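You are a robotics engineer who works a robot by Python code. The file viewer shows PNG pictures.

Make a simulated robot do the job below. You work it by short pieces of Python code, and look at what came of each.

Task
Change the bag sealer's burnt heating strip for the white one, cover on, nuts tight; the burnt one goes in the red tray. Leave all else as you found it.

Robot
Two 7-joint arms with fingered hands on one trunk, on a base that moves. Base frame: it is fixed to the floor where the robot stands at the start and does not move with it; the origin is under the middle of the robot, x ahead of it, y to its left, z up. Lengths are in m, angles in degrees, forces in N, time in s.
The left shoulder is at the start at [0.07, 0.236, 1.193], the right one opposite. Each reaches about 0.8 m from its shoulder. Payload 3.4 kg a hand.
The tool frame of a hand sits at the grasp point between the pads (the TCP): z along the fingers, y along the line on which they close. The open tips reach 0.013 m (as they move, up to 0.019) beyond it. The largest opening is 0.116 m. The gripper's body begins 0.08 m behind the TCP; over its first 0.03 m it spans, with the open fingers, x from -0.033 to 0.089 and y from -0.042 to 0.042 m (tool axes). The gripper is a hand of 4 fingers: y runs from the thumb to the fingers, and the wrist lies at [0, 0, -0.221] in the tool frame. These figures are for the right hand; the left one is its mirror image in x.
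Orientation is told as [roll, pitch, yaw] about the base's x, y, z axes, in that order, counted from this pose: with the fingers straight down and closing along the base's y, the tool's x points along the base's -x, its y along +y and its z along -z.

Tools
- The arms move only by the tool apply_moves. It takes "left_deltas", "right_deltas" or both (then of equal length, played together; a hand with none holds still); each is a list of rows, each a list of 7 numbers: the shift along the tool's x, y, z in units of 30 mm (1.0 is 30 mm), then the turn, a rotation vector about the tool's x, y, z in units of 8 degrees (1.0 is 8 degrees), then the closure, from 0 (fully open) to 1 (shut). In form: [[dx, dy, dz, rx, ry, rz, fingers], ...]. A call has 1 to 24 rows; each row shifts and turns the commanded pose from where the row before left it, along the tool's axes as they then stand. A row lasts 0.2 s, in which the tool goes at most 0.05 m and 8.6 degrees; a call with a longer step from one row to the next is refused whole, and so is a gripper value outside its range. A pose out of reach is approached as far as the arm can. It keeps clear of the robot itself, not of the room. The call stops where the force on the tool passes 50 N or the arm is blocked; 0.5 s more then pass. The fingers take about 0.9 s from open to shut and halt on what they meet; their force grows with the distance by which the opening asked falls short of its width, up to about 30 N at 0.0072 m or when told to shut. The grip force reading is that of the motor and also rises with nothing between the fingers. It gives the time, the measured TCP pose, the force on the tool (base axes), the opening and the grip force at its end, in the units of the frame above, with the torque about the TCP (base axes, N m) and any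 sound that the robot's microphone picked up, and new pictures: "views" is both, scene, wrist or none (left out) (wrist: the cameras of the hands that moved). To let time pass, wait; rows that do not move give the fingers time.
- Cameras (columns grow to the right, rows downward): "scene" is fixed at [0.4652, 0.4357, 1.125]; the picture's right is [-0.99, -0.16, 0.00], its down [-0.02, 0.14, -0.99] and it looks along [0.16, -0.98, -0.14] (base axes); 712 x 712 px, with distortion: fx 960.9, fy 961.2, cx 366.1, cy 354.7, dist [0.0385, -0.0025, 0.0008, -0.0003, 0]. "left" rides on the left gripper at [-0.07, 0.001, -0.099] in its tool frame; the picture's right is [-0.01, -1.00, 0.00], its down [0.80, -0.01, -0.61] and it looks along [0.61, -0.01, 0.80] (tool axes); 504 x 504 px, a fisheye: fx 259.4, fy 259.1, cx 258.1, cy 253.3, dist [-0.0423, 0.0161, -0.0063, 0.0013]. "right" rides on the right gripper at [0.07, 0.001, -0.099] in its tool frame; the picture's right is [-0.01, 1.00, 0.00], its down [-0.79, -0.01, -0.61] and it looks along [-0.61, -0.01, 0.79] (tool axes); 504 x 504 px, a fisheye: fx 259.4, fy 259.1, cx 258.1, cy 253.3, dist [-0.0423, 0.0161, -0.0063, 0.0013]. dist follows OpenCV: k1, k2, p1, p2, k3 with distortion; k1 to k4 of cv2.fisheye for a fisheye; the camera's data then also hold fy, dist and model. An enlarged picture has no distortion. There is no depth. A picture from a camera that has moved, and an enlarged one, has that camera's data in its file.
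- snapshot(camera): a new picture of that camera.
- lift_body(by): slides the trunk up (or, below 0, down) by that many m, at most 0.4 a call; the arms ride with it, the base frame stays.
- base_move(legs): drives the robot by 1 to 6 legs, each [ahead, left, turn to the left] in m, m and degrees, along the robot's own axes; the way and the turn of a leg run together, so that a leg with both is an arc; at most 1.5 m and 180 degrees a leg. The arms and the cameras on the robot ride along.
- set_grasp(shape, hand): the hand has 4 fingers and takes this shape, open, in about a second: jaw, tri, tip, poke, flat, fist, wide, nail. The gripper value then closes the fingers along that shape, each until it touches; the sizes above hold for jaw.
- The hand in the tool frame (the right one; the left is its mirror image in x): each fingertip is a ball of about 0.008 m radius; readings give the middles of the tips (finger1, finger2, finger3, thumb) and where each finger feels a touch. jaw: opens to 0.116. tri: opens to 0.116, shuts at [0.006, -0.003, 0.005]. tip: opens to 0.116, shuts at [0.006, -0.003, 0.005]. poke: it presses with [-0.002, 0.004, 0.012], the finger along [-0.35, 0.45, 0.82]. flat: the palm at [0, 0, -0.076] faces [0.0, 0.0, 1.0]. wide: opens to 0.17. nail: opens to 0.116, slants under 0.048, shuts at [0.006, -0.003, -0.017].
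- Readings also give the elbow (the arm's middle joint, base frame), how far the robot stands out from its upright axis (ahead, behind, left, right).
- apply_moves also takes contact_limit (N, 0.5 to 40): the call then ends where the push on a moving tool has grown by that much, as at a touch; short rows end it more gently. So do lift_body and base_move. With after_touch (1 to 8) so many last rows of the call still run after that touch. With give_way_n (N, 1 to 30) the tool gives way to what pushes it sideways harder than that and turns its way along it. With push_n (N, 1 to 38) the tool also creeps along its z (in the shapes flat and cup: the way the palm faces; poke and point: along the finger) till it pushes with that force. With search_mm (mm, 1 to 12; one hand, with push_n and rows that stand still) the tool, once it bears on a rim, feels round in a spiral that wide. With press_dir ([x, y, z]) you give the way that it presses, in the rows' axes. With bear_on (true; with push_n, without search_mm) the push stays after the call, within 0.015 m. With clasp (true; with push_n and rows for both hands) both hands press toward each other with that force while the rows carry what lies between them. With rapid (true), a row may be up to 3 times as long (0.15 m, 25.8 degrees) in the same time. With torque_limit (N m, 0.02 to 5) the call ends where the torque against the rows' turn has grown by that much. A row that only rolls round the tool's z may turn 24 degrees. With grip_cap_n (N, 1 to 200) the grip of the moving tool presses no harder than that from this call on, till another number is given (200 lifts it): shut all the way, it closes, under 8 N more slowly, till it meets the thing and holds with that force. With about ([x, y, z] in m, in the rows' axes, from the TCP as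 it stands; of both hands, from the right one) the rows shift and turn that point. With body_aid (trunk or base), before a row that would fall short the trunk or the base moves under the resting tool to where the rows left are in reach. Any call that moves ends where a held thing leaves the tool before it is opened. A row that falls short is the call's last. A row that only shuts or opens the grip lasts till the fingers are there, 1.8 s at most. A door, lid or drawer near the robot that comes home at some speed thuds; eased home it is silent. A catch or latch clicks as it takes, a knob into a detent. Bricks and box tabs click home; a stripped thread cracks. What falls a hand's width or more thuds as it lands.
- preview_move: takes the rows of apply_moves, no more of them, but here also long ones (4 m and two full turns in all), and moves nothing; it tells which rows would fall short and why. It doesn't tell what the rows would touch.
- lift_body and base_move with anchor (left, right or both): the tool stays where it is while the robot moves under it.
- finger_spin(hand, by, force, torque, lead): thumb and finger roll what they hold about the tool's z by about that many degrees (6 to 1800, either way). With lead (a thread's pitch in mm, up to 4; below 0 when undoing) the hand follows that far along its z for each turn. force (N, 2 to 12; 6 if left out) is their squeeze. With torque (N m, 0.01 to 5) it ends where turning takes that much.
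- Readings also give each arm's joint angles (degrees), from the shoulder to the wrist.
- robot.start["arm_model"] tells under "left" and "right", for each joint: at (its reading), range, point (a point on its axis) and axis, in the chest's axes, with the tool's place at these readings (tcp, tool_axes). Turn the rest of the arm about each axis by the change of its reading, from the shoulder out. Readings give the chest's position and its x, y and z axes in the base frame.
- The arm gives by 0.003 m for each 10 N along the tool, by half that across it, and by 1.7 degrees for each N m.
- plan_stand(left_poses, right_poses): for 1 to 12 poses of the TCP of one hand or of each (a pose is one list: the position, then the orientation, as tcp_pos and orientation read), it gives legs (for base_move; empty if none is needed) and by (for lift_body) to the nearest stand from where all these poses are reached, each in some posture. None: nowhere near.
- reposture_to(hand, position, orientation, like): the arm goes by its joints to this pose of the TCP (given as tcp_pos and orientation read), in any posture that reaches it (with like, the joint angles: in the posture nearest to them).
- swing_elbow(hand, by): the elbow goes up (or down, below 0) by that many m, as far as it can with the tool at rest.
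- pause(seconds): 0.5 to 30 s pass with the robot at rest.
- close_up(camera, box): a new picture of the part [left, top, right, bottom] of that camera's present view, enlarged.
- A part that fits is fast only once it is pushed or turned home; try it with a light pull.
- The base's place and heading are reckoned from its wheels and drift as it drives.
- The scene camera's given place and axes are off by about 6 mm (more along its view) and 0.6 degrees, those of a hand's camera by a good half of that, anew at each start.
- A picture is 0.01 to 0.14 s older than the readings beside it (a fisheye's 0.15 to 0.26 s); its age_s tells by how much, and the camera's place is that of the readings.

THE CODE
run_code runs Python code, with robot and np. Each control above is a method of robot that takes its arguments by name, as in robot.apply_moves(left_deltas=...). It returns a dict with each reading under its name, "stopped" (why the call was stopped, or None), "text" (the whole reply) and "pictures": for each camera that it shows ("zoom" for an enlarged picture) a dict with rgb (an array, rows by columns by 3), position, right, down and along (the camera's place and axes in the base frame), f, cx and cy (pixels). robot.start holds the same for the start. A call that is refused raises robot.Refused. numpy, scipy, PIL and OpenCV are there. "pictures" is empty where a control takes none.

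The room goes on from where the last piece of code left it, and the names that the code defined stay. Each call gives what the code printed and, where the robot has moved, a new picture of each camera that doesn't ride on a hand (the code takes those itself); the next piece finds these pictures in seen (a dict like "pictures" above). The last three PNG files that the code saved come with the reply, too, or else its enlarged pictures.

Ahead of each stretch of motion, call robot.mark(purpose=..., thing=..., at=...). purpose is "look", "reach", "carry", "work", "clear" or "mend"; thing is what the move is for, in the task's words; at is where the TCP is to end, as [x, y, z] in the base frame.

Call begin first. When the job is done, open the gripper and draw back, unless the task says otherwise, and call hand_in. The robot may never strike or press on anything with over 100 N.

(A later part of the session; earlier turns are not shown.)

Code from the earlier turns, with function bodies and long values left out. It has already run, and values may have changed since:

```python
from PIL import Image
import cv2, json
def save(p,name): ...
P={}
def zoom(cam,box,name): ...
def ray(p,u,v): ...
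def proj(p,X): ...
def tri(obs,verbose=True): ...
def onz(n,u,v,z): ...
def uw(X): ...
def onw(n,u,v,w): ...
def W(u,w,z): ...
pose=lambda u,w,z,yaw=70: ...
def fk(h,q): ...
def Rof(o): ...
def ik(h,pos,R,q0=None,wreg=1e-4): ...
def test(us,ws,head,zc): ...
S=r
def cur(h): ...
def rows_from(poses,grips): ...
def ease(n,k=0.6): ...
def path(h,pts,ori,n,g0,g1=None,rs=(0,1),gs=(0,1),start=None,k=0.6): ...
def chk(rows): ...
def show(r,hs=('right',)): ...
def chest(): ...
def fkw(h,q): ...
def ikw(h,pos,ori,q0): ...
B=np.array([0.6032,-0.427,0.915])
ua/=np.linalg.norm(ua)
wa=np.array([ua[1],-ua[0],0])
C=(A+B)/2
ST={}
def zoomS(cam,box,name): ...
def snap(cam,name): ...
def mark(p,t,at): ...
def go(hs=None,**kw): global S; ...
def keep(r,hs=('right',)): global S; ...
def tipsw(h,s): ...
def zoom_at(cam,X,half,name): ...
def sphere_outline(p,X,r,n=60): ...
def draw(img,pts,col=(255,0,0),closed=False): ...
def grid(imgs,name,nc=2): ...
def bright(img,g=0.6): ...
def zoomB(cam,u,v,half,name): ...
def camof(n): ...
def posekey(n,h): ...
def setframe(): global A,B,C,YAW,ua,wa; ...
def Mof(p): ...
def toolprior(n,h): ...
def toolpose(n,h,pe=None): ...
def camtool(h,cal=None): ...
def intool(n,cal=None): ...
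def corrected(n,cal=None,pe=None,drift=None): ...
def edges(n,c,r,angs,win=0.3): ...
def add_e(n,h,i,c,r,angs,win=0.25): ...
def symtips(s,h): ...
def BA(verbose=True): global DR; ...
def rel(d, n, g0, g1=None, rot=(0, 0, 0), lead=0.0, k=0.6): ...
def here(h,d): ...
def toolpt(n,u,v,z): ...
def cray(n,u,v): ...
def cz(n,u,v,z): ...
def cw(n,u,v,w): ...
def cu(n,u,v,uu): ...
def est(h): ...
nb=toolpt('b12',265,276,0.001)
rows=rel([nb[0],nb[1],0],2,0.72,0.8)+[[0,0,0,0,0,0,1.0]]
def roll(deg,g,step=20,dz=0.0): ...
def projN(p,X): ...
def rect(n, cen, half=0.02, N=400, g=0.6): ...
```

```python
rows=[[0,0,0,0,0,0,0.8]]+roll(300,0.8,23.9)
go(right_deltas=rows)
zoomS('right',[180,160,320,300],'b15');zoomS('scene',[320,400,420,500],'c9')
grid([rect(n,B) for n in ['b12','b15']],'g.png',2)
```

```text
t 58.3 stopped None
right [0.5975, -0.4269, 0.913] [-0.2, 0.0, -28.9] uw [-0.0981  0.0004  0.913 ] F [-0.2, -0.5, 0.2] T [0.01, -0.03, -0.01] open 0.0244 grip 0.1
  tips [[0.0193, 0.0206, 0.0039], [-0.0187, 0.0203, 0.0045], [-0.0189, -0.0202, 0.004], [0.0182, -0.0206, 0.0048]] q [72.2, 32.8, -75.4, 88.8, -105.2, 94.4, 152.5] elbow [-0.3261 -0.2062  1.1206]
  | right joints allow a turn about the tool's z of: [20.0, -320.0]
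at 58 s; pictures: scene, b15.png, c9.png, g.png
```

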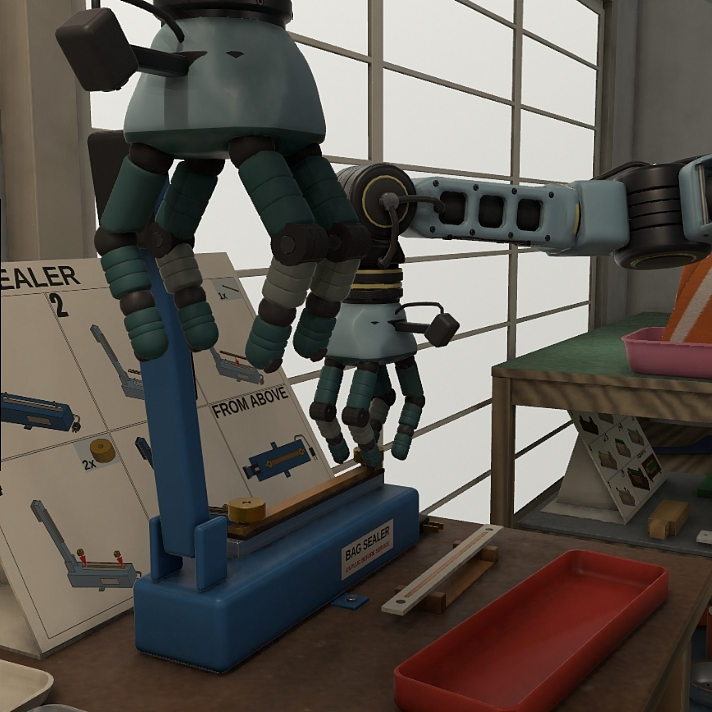

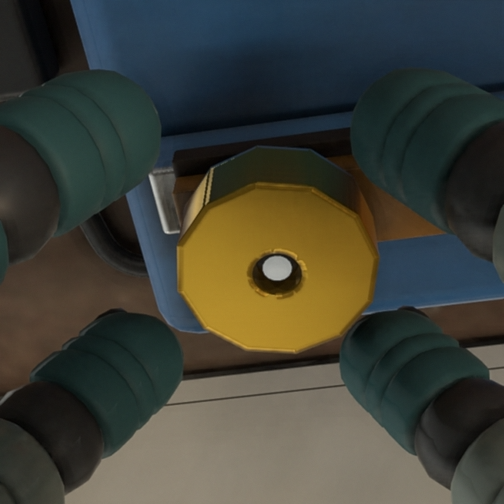

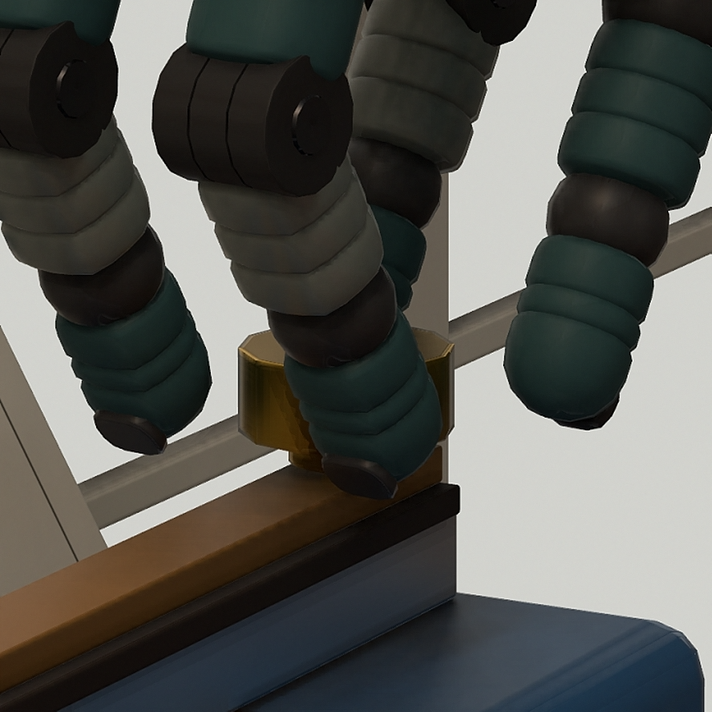

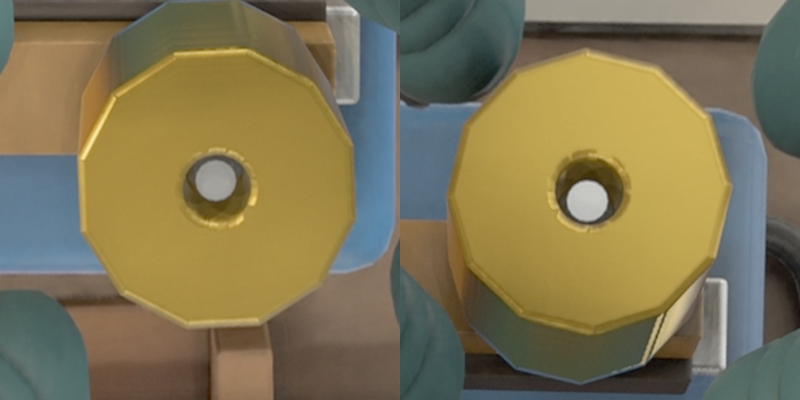

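```python
nb=toolpt('b15',277,272,0.001);print(nb,toolpt('b15',177,262,0.001),toolpt('b15',378,270,0.001))
d=[nb[0]+0.019,nb[1],0]
mark('mend','far nut',here('right',d))
rows=[[0,0,0,0,0,0,0.66]]+rel(d,4,0.66)
go(right_deltas=rows)
zoomS('right',[190,200,310,320],'b16')
```

```text
[-0.0002  0.0028  0.001 ] [ 0.0015 -0.0109  0.001 ] [0.0001 0.0167 0.001 ]
t 60.4 stopped None
right [0.5801, -0.415, 0.9126] [-0.2, 0.0, -28.9] uw [-0.0928 -0.02    0.9126] F [-0.5, -0.2, 1.0] T [-0.04, 0.0, 0.03] open 0.0399 grip 0.1
  tips [[0.0186, 0.0275, 0.0054], [-0.0182, 0.0289, 0.0055], [-0.0194, -0.0279, 0.0039], [0.0187, -0.0279, 0.0055]] q [71.3, 34.3, -75.4, 94.0, -105.3, 94.8, 156.0] elbow [-0.3316 -0.211   1.1193]
  | right joints allow a turn about the tool's z of: [20.0, -330.0]
at 60 s; pictures: scene, b16.png
```

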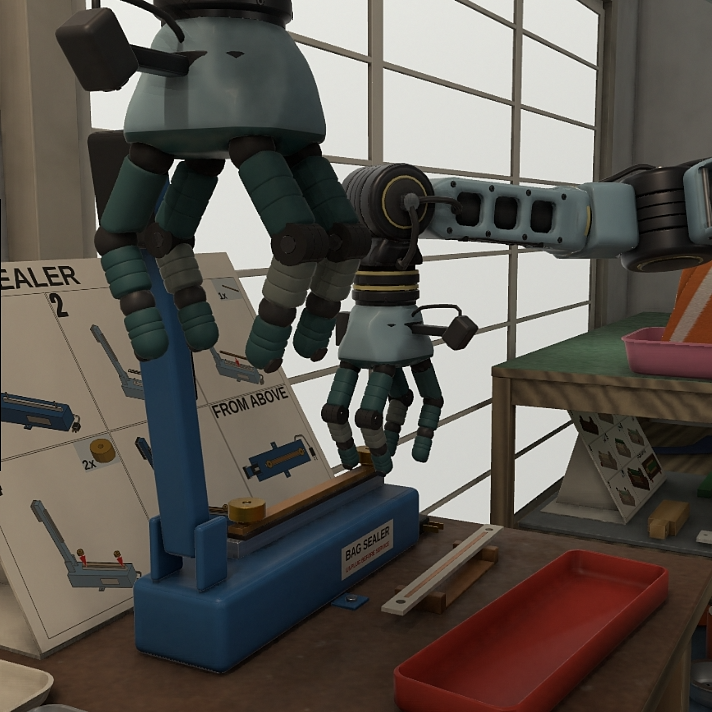

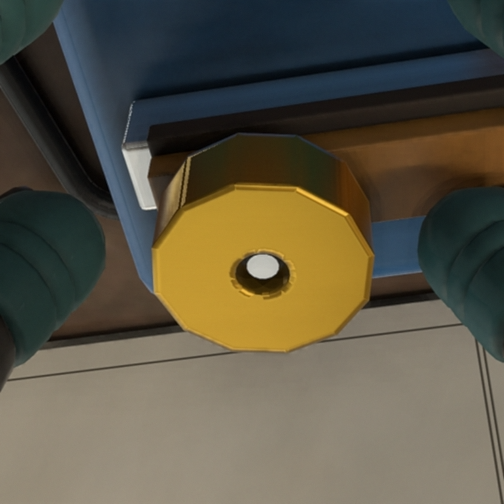

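```python
nb=toolpt('b16',263,273,0.001);print(nb)
GC=0.83;GO=0.66
mark('work','far nut',S['right_tcp_pos'])
go(right_deltas=[[0,0,0,0,0,0,GC]],grip_cap_n=15)
zoomS('right',[190,200,310,320],'b17')
AB=[float(nb[0]),float(nb[1]),0.0]
try:
    go(right_deltas=roll(-300,GC,20,dz=-0.001),about=AB)
except robot.Refused as e: print('refused',e)
zoomS('right',[190,200,310,320],'b18');zoomS('scene',[320,400,420,500],'c10')
```

```text
[-0.0199  0.0004  0.001 ]
t 61.9 stopped None
right [0.5803, -0.415, 0.9126] [-0.2, 0.0, -28.9] uw [-0.0927 -0.0198  0.9126] F [0.0, -0.3, 0.8] T [0.0, -0.01, -0.01] open 0.0193 grip 0.0
  tips [[0.0188, 0.0149, 0.0041], [-0.019, 0.0202, 0.0055], [-0.0196, -0.0198, 0.0053], [0.0188, -0.0169, 0.0046]] q [71.3, 34.3, -75.4, 93.9, -105.3, 94.7, 155.9] elbow [-0.3316 -0.211   1.1193]
  | left_mean force: [-0.33, -0.04, -0.25]
  | right_mean force: [-0.2, -0.3, -0.34]
  | right_touch: [-, [-0.0192, 0.0138, 0.0049], [-0.0175, -0.0126, 0.0051], -]
  | right joints allow a turn about the tool's z of: [20.0, -330.0]
refused row 1 steps farther than a row can; nothing moved
at 62 s; pictures: scene, b17.png, b18.png, c10.png
```

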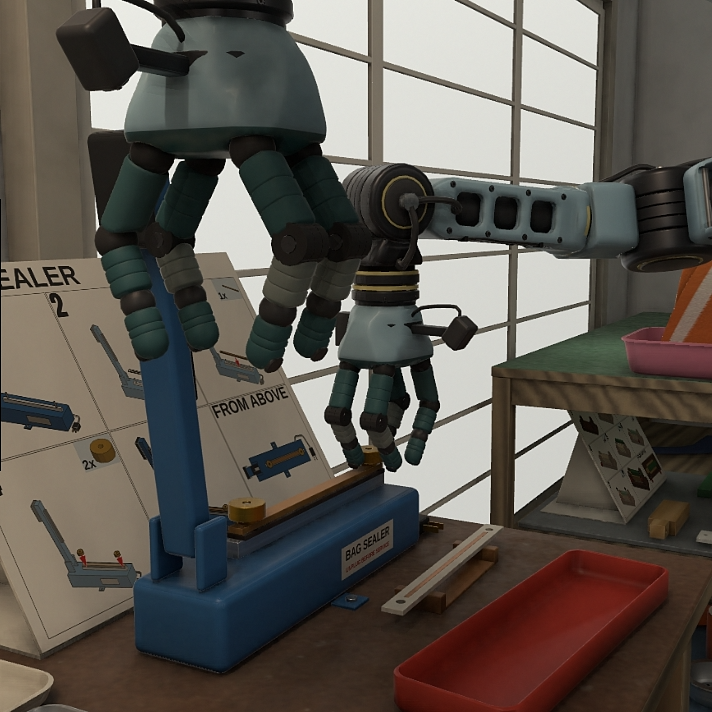

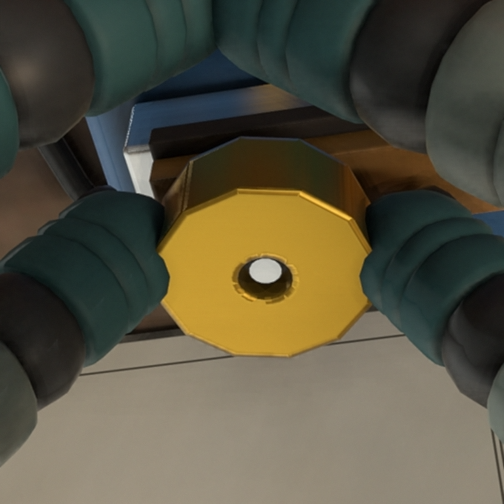

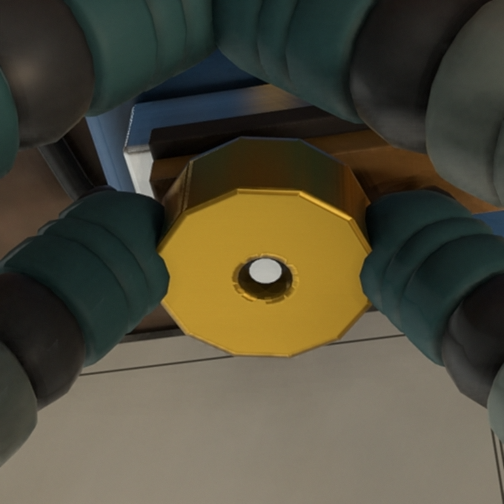

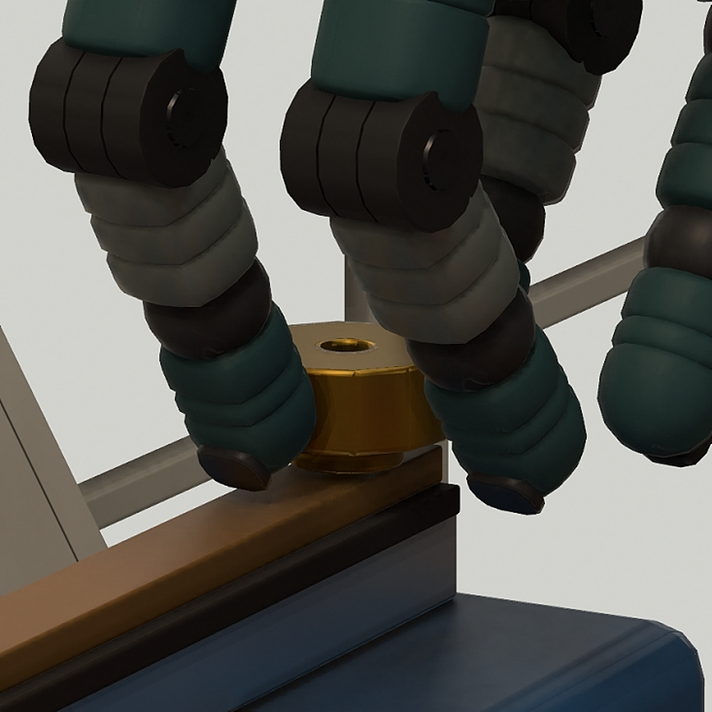

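```python
GC=1.0
go(right_deltas=[[0,0,0,0,0,0,GC]],grip_cap_n=15)
zoomS('right',[190,200,310,320],'b17')
nb=toolpt('b17',265,276,0.001);print(nb)
```

```text
t 67.0 stopped None
right [0.5808, -0.4149, 0.912] [-0.2, 0.0, -28.8] uw [-0.0925 -0.0193  0.912 ] F [0.4, 0.6, -0.1] T [0.0, 0.03, 0.04] open 0.0082 grip 15.6
  tips [[0.0191, 0.0054, 0.0031], [-0.0192, 0.0183, 0.0048], [-0.0185, -0.0173, 0.0031], [0.0189, -0.0043, 0.0033]] q [71.2, 34.3, -75.4, 93.8, -105.3, 94.7, 155.9] elbow [-0.3316 -0.211   1.1193]
  | left_mean force: [0.07, -0.08, 0.0]
  | right_mean force: [0.09, 0.37, -0.23]
  | right_touch: [-, [-0.019, 0.0131, 0.0049], [-0.0188, -0.0134, 0.0044], -]
  | right joints allow a turn about the tool's z of: [20.0, -330.0]
[-0.0204  0.0006  0.001 ]
at 67 s; pictures: scene, b17.png
```

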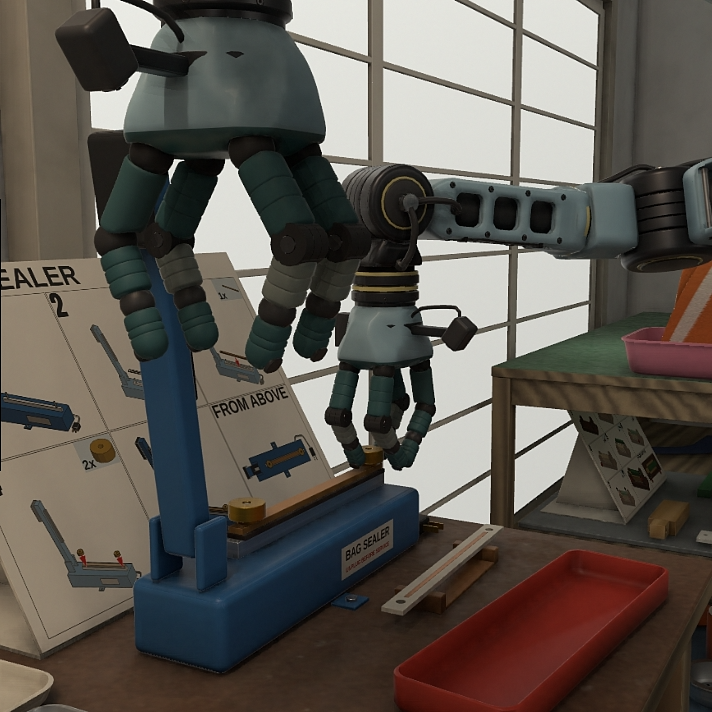

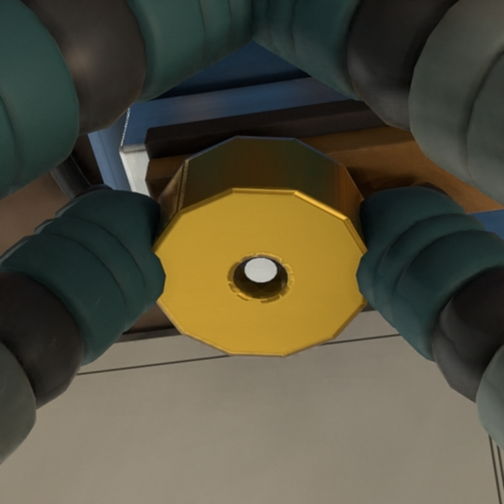

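```python
AB=[-0.0198,0.0,0.0]
try:
    go(right_deltas=roll(-300,GC,15),about=AB)
except robot.Refused as e:
    print('refused',e)
    go(right_deltas=roll(-300,GC,15,dz=-0.001),about=AB,rapid=True)
zoomS('right',[190,200,310,320],'b18');zoomS('scene',[320,400,420,500],'c10')
```

```text
refused row 1 steps farther than a row can; nothing moved
t 73.9 stopped None
right [0.5971, -0.4045, 0.9147] [0.1, 0.0, -89.0] uw [-0.0772 -0.0075  0.9147] F [-3.2, -0.5, -1.8] T [0.01, 0.04, -0.07] open 0.0078 grip 14.8
  tips [[0.0191, 0.0054, 0.0031], [-0.0192, 0.0183, 0.0048], [-0.0194, -0.019, 0.0058], [0.0189, -0.0043, 0.0033]] q [81.3, 31.5, -87.7, 89.3, -97.6, 87.4, -143.3] elbow [-0.3173 -0.1957  1.1536]
  | right_touch: [-, [-0.0191, 0.0115, 0.0052], [-0.0186, -0.014, 0.0045], -]
  | right joints allow a turn about the tool's z of: [330.0, -20.0]
at 74 s; pictures: scene, b18.png, c10.png
```

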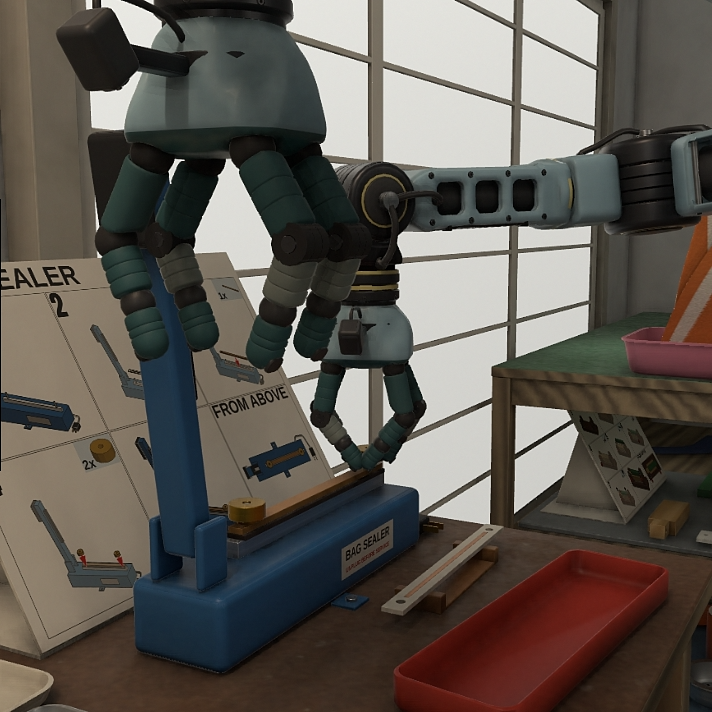

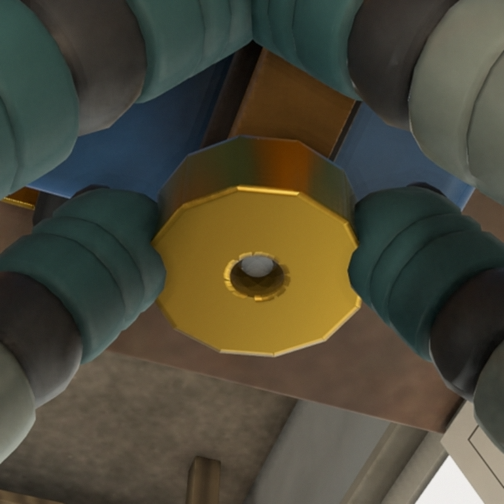

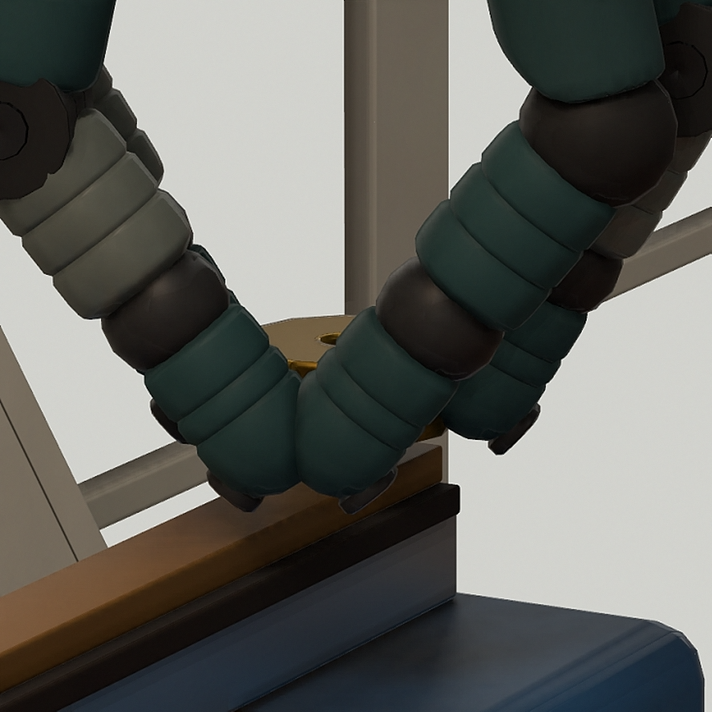

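```python
def brief(r,h='right'):
    print('t',r['time'],r['stopped'],'uw',uw(np.array(r[h+'_tcp_pos'])),r[h+'_orientation'],'F',r[h+'_wrist_force'],r.get(h+'_mean force'),'T',r[h+'_wrist_torque'],'op',r[h+'_opening'],'g',r[h+'_grip_force'],'q7',r[h+'_joint angles'][6],r.get(h+'_touch'),[l for l in r['text'].split('\n') if 'sound' in l.lower() or 'heard' in l.lower() or 'short' in l.lower()])
def gq(**kw):
    global S
    r=robot.apply_moves(**kw); S={k:v for k,v in r.items() if k!='pictures'}; brief(r,'right' if 'right_deltas' in kw else 'left'); return r
Z=lambda g:[[0,0,0,0,0,0,g]]
gq(right_deltas=Z(GO)+roll(300,GO,23.1),about=AB,rapid=True)
zoomS('right',[190,200,310,320],'b19');zoomS('scene',[320,400,420,500],'c11')
gq(right_deltas=Z(GC)+roll(-300,GC,20,dz=-0.0015)+Z(GC)*2,about=AB,rapid=True)
zoomS('right',[190,200,310,320],'b20')
```

```text
t 80.4 None uw [-0.0916 -0.0192  0.9156] [-0.1, -0.3, -28.9] F [-0.4, 0.4, 0.6] None T [-0.03, 0.0, 0.04] op 0.0392 g 0.1 q7 156.2 None []
t 86.0 None uw [-0.0763 -0.0055  0.9162] [0.3, 0.0, -89.0] F [-1.2, 0.5, -1.8] [-2.11, 0.79, -1.8] T [0.06, 0.05, -0.1] op 0.0032 g 15.2 q7 -143.1 [None, [-0.0187, 0.013, 0.0039], [-0.0185, -0.0133, 0.0039], None] []
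at 86 s; pictures: scene, b19.png, c11.png, b20.png
```

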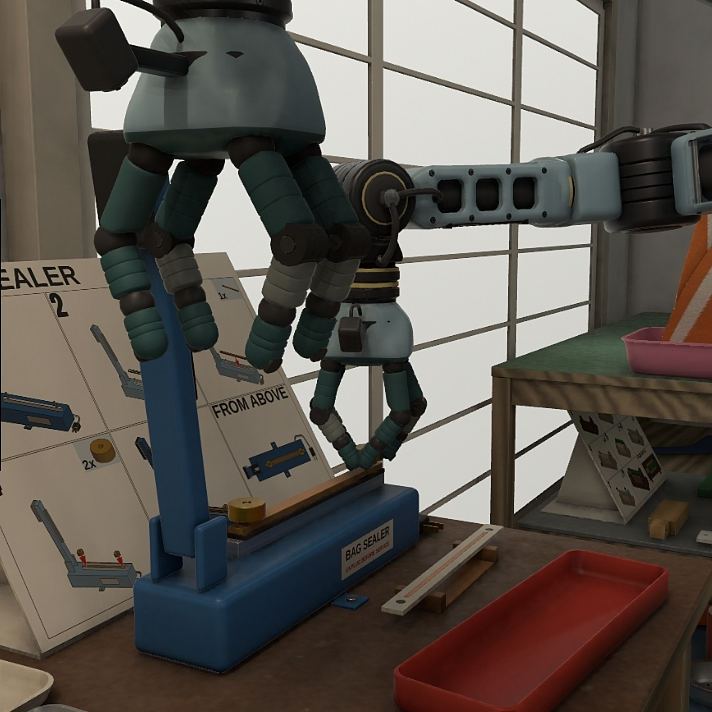

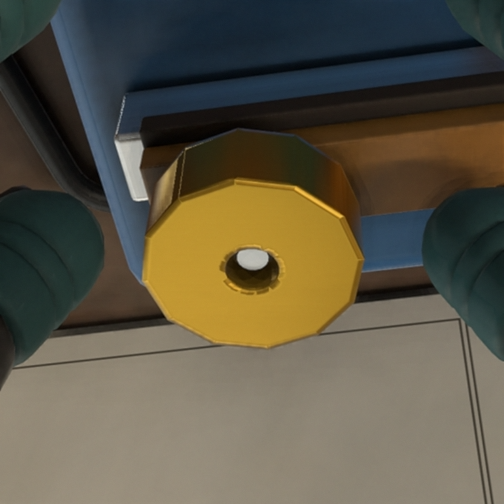

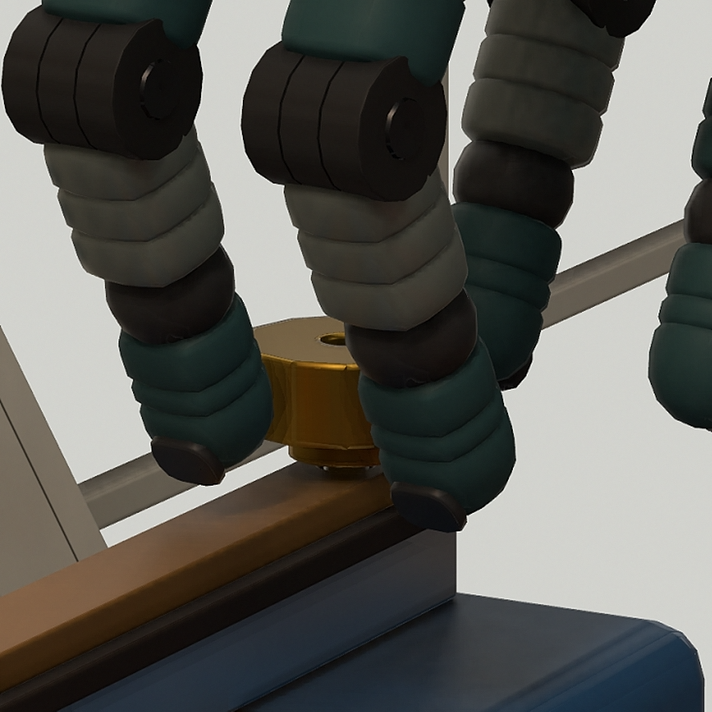

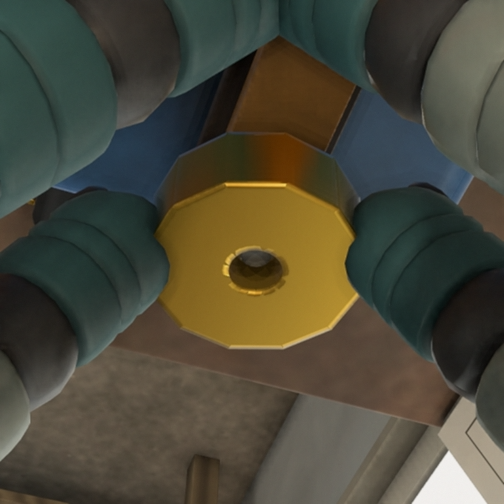

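```python
def undo_stroke(deg,tag,over=0.0008):
    gq(right_deltas=Z(GO)+roll(deg,GO,23.9,dz=over),about=AB,rapid=True)
    zoomB('right',250,260,60,tag+'a');zoomB('scene',370,450,50,tag+'s')
    r=gq(right_deltas=Z(GC)+roll(-deg,GC,20,dz=-(0.001*deg/360+over))+Z(GC)*2,about=AB,rapid=True)
    zoomB('right',250,260,60,tag+'b')
    return r['right_mean force'][2]
ims=[]
for i in range(3):
    fz=undo_stroke(300,f'u{i}')
    ims+=[P[f'u{i}a']['rgb'],cv2.resize(P[f'u{i}s']['rgb'],(504,504)),P[f'u{i}b']['rgb']]
    if fz>-1.1: break
grid(ims,'g.png',3)
```

```text
t 90.1 None uw [-0.0925 -0.0203  0.9146] [-0.2, 0.1, -28.9] F [-0.9, 0.0, -1.2] None T [-0.02, 0.01, 0.02] op 0.0398 g 0.1 q7 156.2 None []
t 98.9 None uw [-0.0748 -0.0084  0.917 ] [0.1, 0.1, -89.2] F [-3.3, 6.2, -2.3] [-3.16, 6.13, -2.17] T [0.08, -0.01, -0.13] op 0.005 g 15.1 q7 -143.0 [None, [-0.0204, 0.0121, 0.0038], [-0.0213, -0.0138, 0.0041], None] []
t 104.2 None uw [-0.0934 -0.0187  0.9168] [-0.3, 0.0, -29.0] F [-0.7, -0.5, -0.8] None T [0.06, 0.02, -0.01] op 0.0401 g 0.1 q7 155.5 None []
t 113.0 None uw [-0.0771 -0.0075  0.9164] [-0.1, -0.1, -88.9] F [-3.8, -1.5, -1.1] [-4.19, -1.76, -0.54] T [0.06, 0.01, -0.09] op 0.0087 g 14.8 q7 -143.3 [None, [-0.0192, 0.0129, 0.004], [-0.0185, -0.0133, 0.0033], None] []
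at 113 s; pictures: scene, g.png
```

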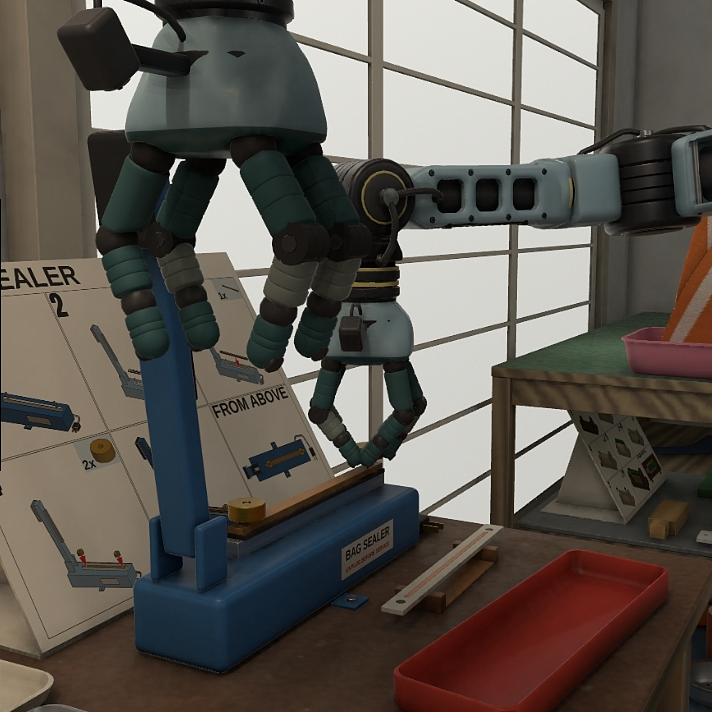

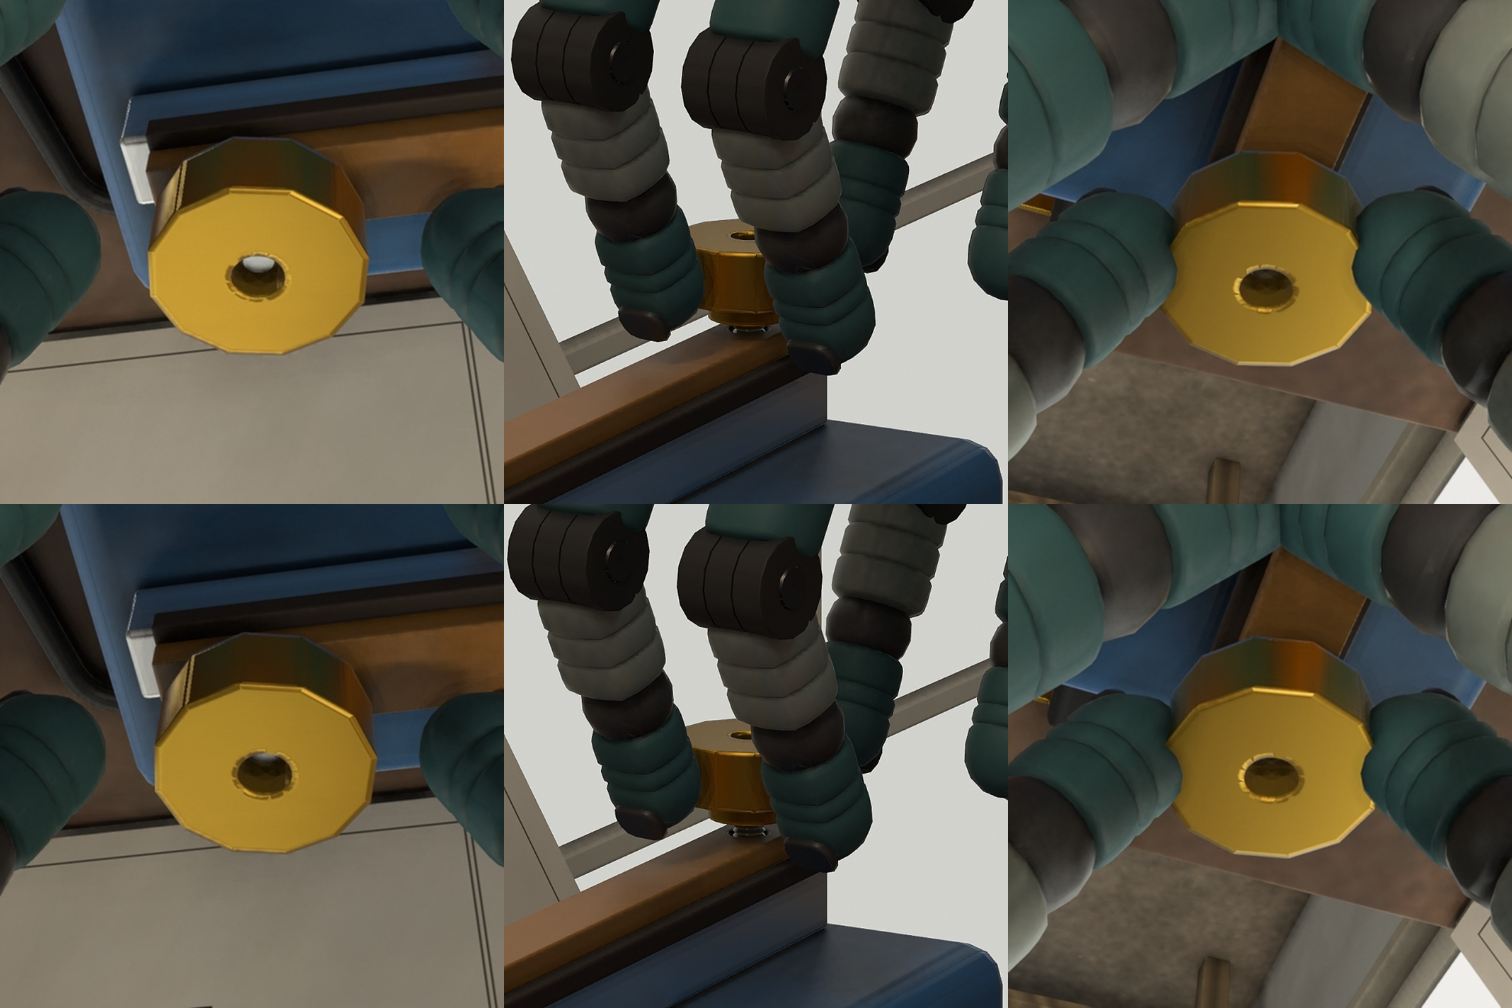

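```python
zoomS('scene',[320,400,420,500],'c12')
gq(right_deltas=[[0,0,-0.001/0.03,0,0,0,GC]]*3+Z(GC)*2,contact_limit=5)
zoomS('scene',[320,400,420,500],'c13');zoomS('right',[190,200,310,320],'b21')
```

```text
t 116.8 None uw [-0.0772 -0.0073  0.9171] [0.0, 0.1, -89.0] F [-3.9, -0.9, -5.6] [-3.45, 0.01, -4.65] T [0.09, 0.05, -0.08] op 0.0086 g 15.1 q7 -143.4 [None, [-0.019, 0.013, 0.0036], [-0.0187, -0.013, 0.0057], None] []
at 118 s; pictures: scene, c12.png, c13.png, b21.png
```

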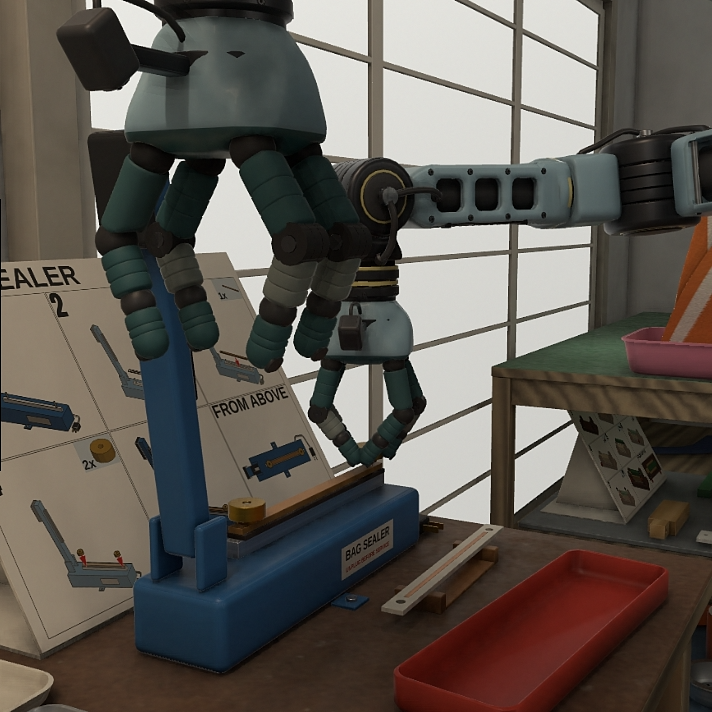

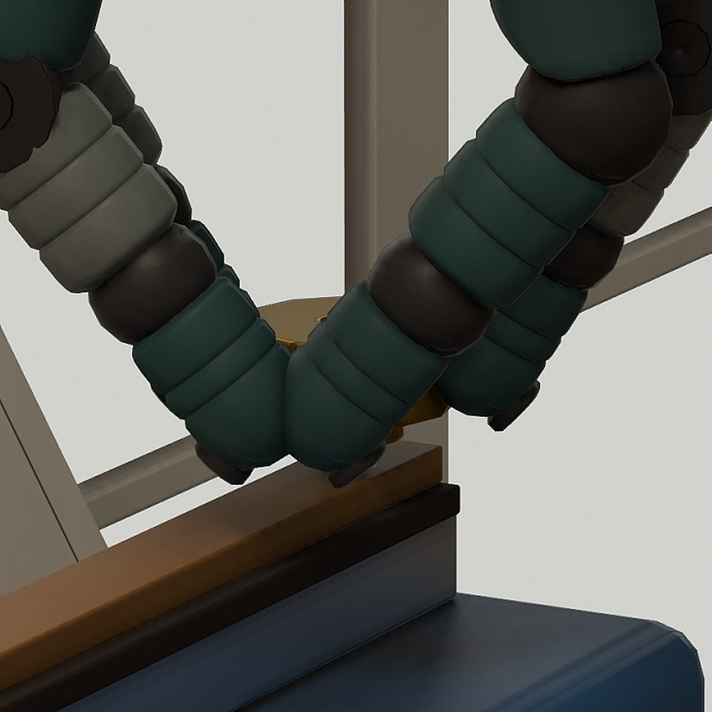

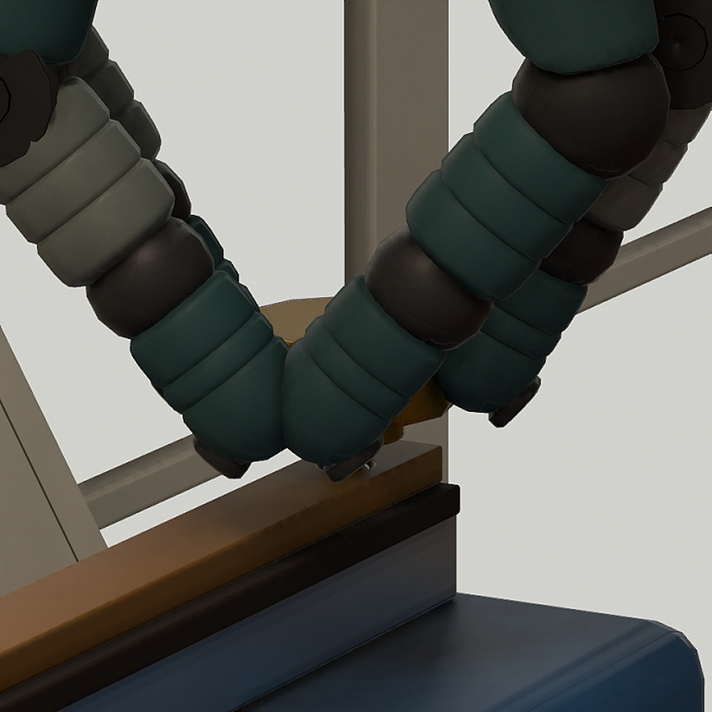

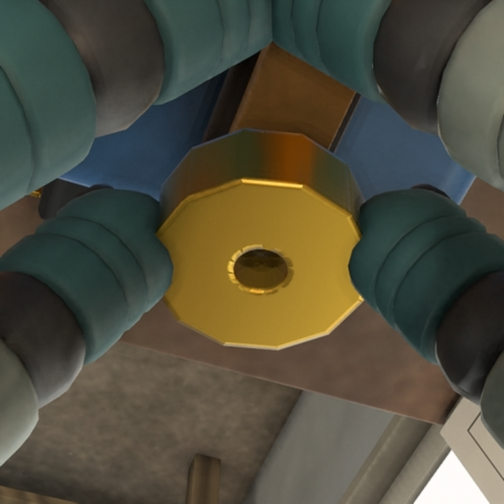

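```python
def toprow(n,col,r0=150,r1=420):
    im=P[n]['rgb'][r0:r1,col-2:col+3].astype(float).mean(1);y=(im[:,0]-im[:,2])>35
    i=np.argmax(y);return r0+i
print([toprow(n,300) for n in ['c4','c7','c10','c11','c12','c13']])
last=toprow('c13',300);back=0.0038
def undo_stroke(deg,tag,back,over=0.0025):
    gq(right_deltas=Z(GO)+roll(deg,GO,23.9,dz=back),about=AB,rapid=True)
    zoomB('right',250,260,60,tag+'a')
    r=gq(right_deltas=Z(GC)+roll(-deg,GC,20,dz=-(0.001*deg/360+over))+Z(GC)*2,about=AB,rapid=True)
    zoomB('right',250,260,60,tag+'b');zoomB('scene',370,450,50,tag+'s')
    return r['right_mean force'][2]
ims=[]
for i in range(2,5):
    fz=undo_stroke(300,f'u{i}',back);back=0.0025
    row=toprow(f'u{i}s',300);print('row',row,last-row)
    ims+=[P[f'u{i}a']['rgb'],P[f'u{i}b']['rgb'],cv2.resize(P[f'u{i}s']['rgb'],(504,504))]
    if fz>-1.5 or last-row>11 or last-row<3: break
    last=row
grid(ims,'g.png',3)
```

```text
[np.int64(331), np.int64(369), np.int64(319), np.int64(319), np.int64(300), np.int64(300)]
t 124.4 None uw [-0.0922 -0.0186  0.9165] [0.0, -0.2, -29.2] F [0.5, 0.0, 0.2] None T [-0.01, 0.02, -0.02] op 0.0398 g 0.0 q7 155.4 None []
t 133.2 None uw [-0.0771 -0.0066  0.9186] [0.3, -0.1, -89.1] F [-0.5, -0.2, -0.8] [-0.72, 0.17, -0.35] T [0.0, 0.01, -0.01] op 0.0072 g 14.9 q7 -143.1 [None, [-0.0178, 0.0133, 0.0048], [-0.0189, -0.0132, 0.0043], None] []
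row 282 18
at 134 s; pictures: scene, g.png
```

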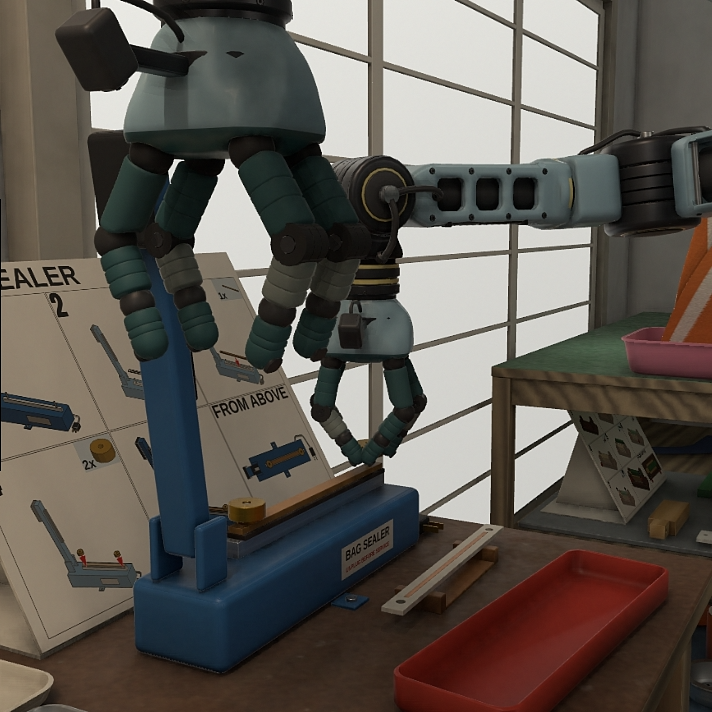

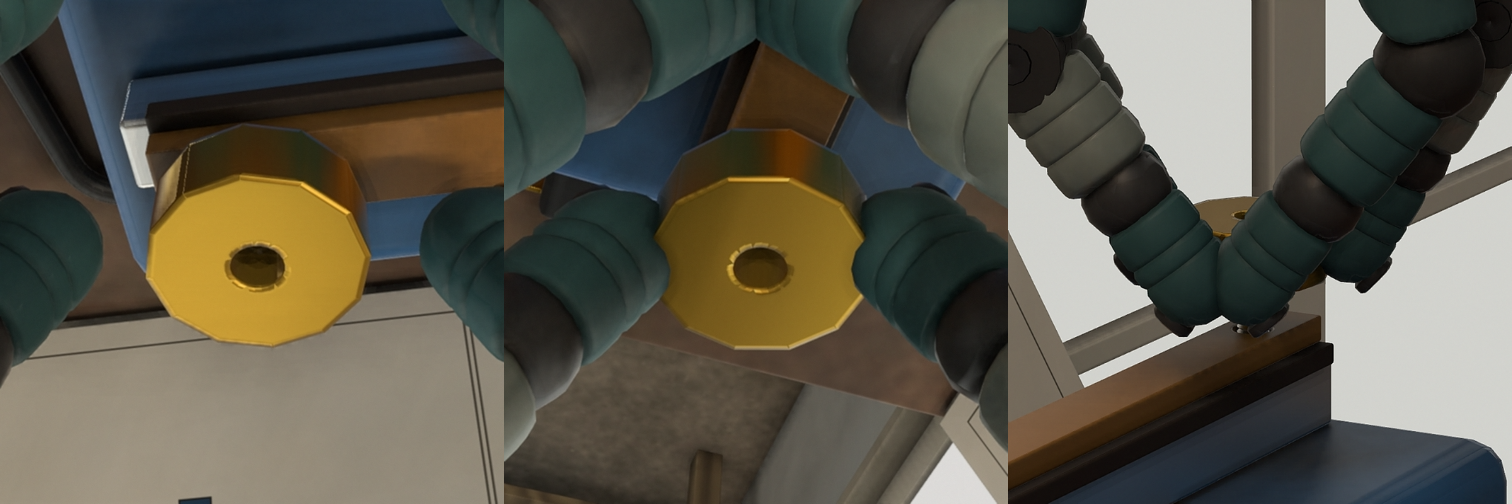

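```python
for k in list(P):
    if k.startswith('u') and k not in ST: ST[k]=dict(S)
FREE_B=dict(S)
mark('carry','far nut',here('right',[0,0,-0.022]))
gq(right_deltas=rel([0,0,-0.022],5,GC),contact_limit=6)
zoomS('scene',[320,400,420,500],'c14');zoomS('right',[190,200,310,320],'b22')
def topmap(n,z,u0=-0.25,u1=0.35,w0=-0.32,w1=0.12,res=0.0005):
    us=np.arange(u1,u0,-res);ws=np.arange(w1,w0,-res);U,V=np.meshgrid(us,ws);X=C+U[...,None]*ua+V[...,None]*wa;X[...,2]=z
    p=corrected(n);d=X-p['position'];c=np.stack([d@p['right'],d@p['down'],d@p['along']],-1)
    r=np.hypot(c[...,0],c[...,1]);t=np.arctan2(r,c[...,2]);k=p['dist'];td=t*(1+k[0]*t**2+k[1]*t**4+k[2]*t**6+k[3]*t**8)
    im=cv2.remap(p['rgb'],(p['cx']+p['f']*td*c[...,0]/r).astype(np.float32),(p['cy']+p['fy']*td*c[...,1]/r).astype(np.float32),cv2.INTER_CUBIC)
    for u in np.arange(-0.2,0.35,0.05): x=int((u1-u)/res);cv2.line(im,(x,0),(x,im.shape[0]),(255,255,0),1);cv2.putText(im,'%.2f'%u,(x+2,12),0,0.4,(255,255,0))
    for w in np.arange(-0.3,0.12,0.05): y=int((w1-w)/res);cv2.line(im,(0,y),(im.shape[1],y),(255,255,0),1);cv2.putText(im,'%.2f'%w,(2,y-2),0,0.4,(255,255,0))
    return im
Image.fromarray(topmap('left1',0.84)).save('map.png')
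```

```text
t 135.1 None uw [-0.0752 -0.006   0.9404] [0.3, -0.1, -89.2] F [0.0, -1.1, -0.3] None T [0.04, -0.02, -0.01] op 0.0072 g 15.1 q7 -142.9 [None, [-0.0184, 0.013, 0.0038], [-0.0196, -0.0138, 0.0041], None] []
at 136 s; pictures: scene, c14.png, b22.png, map.png
```

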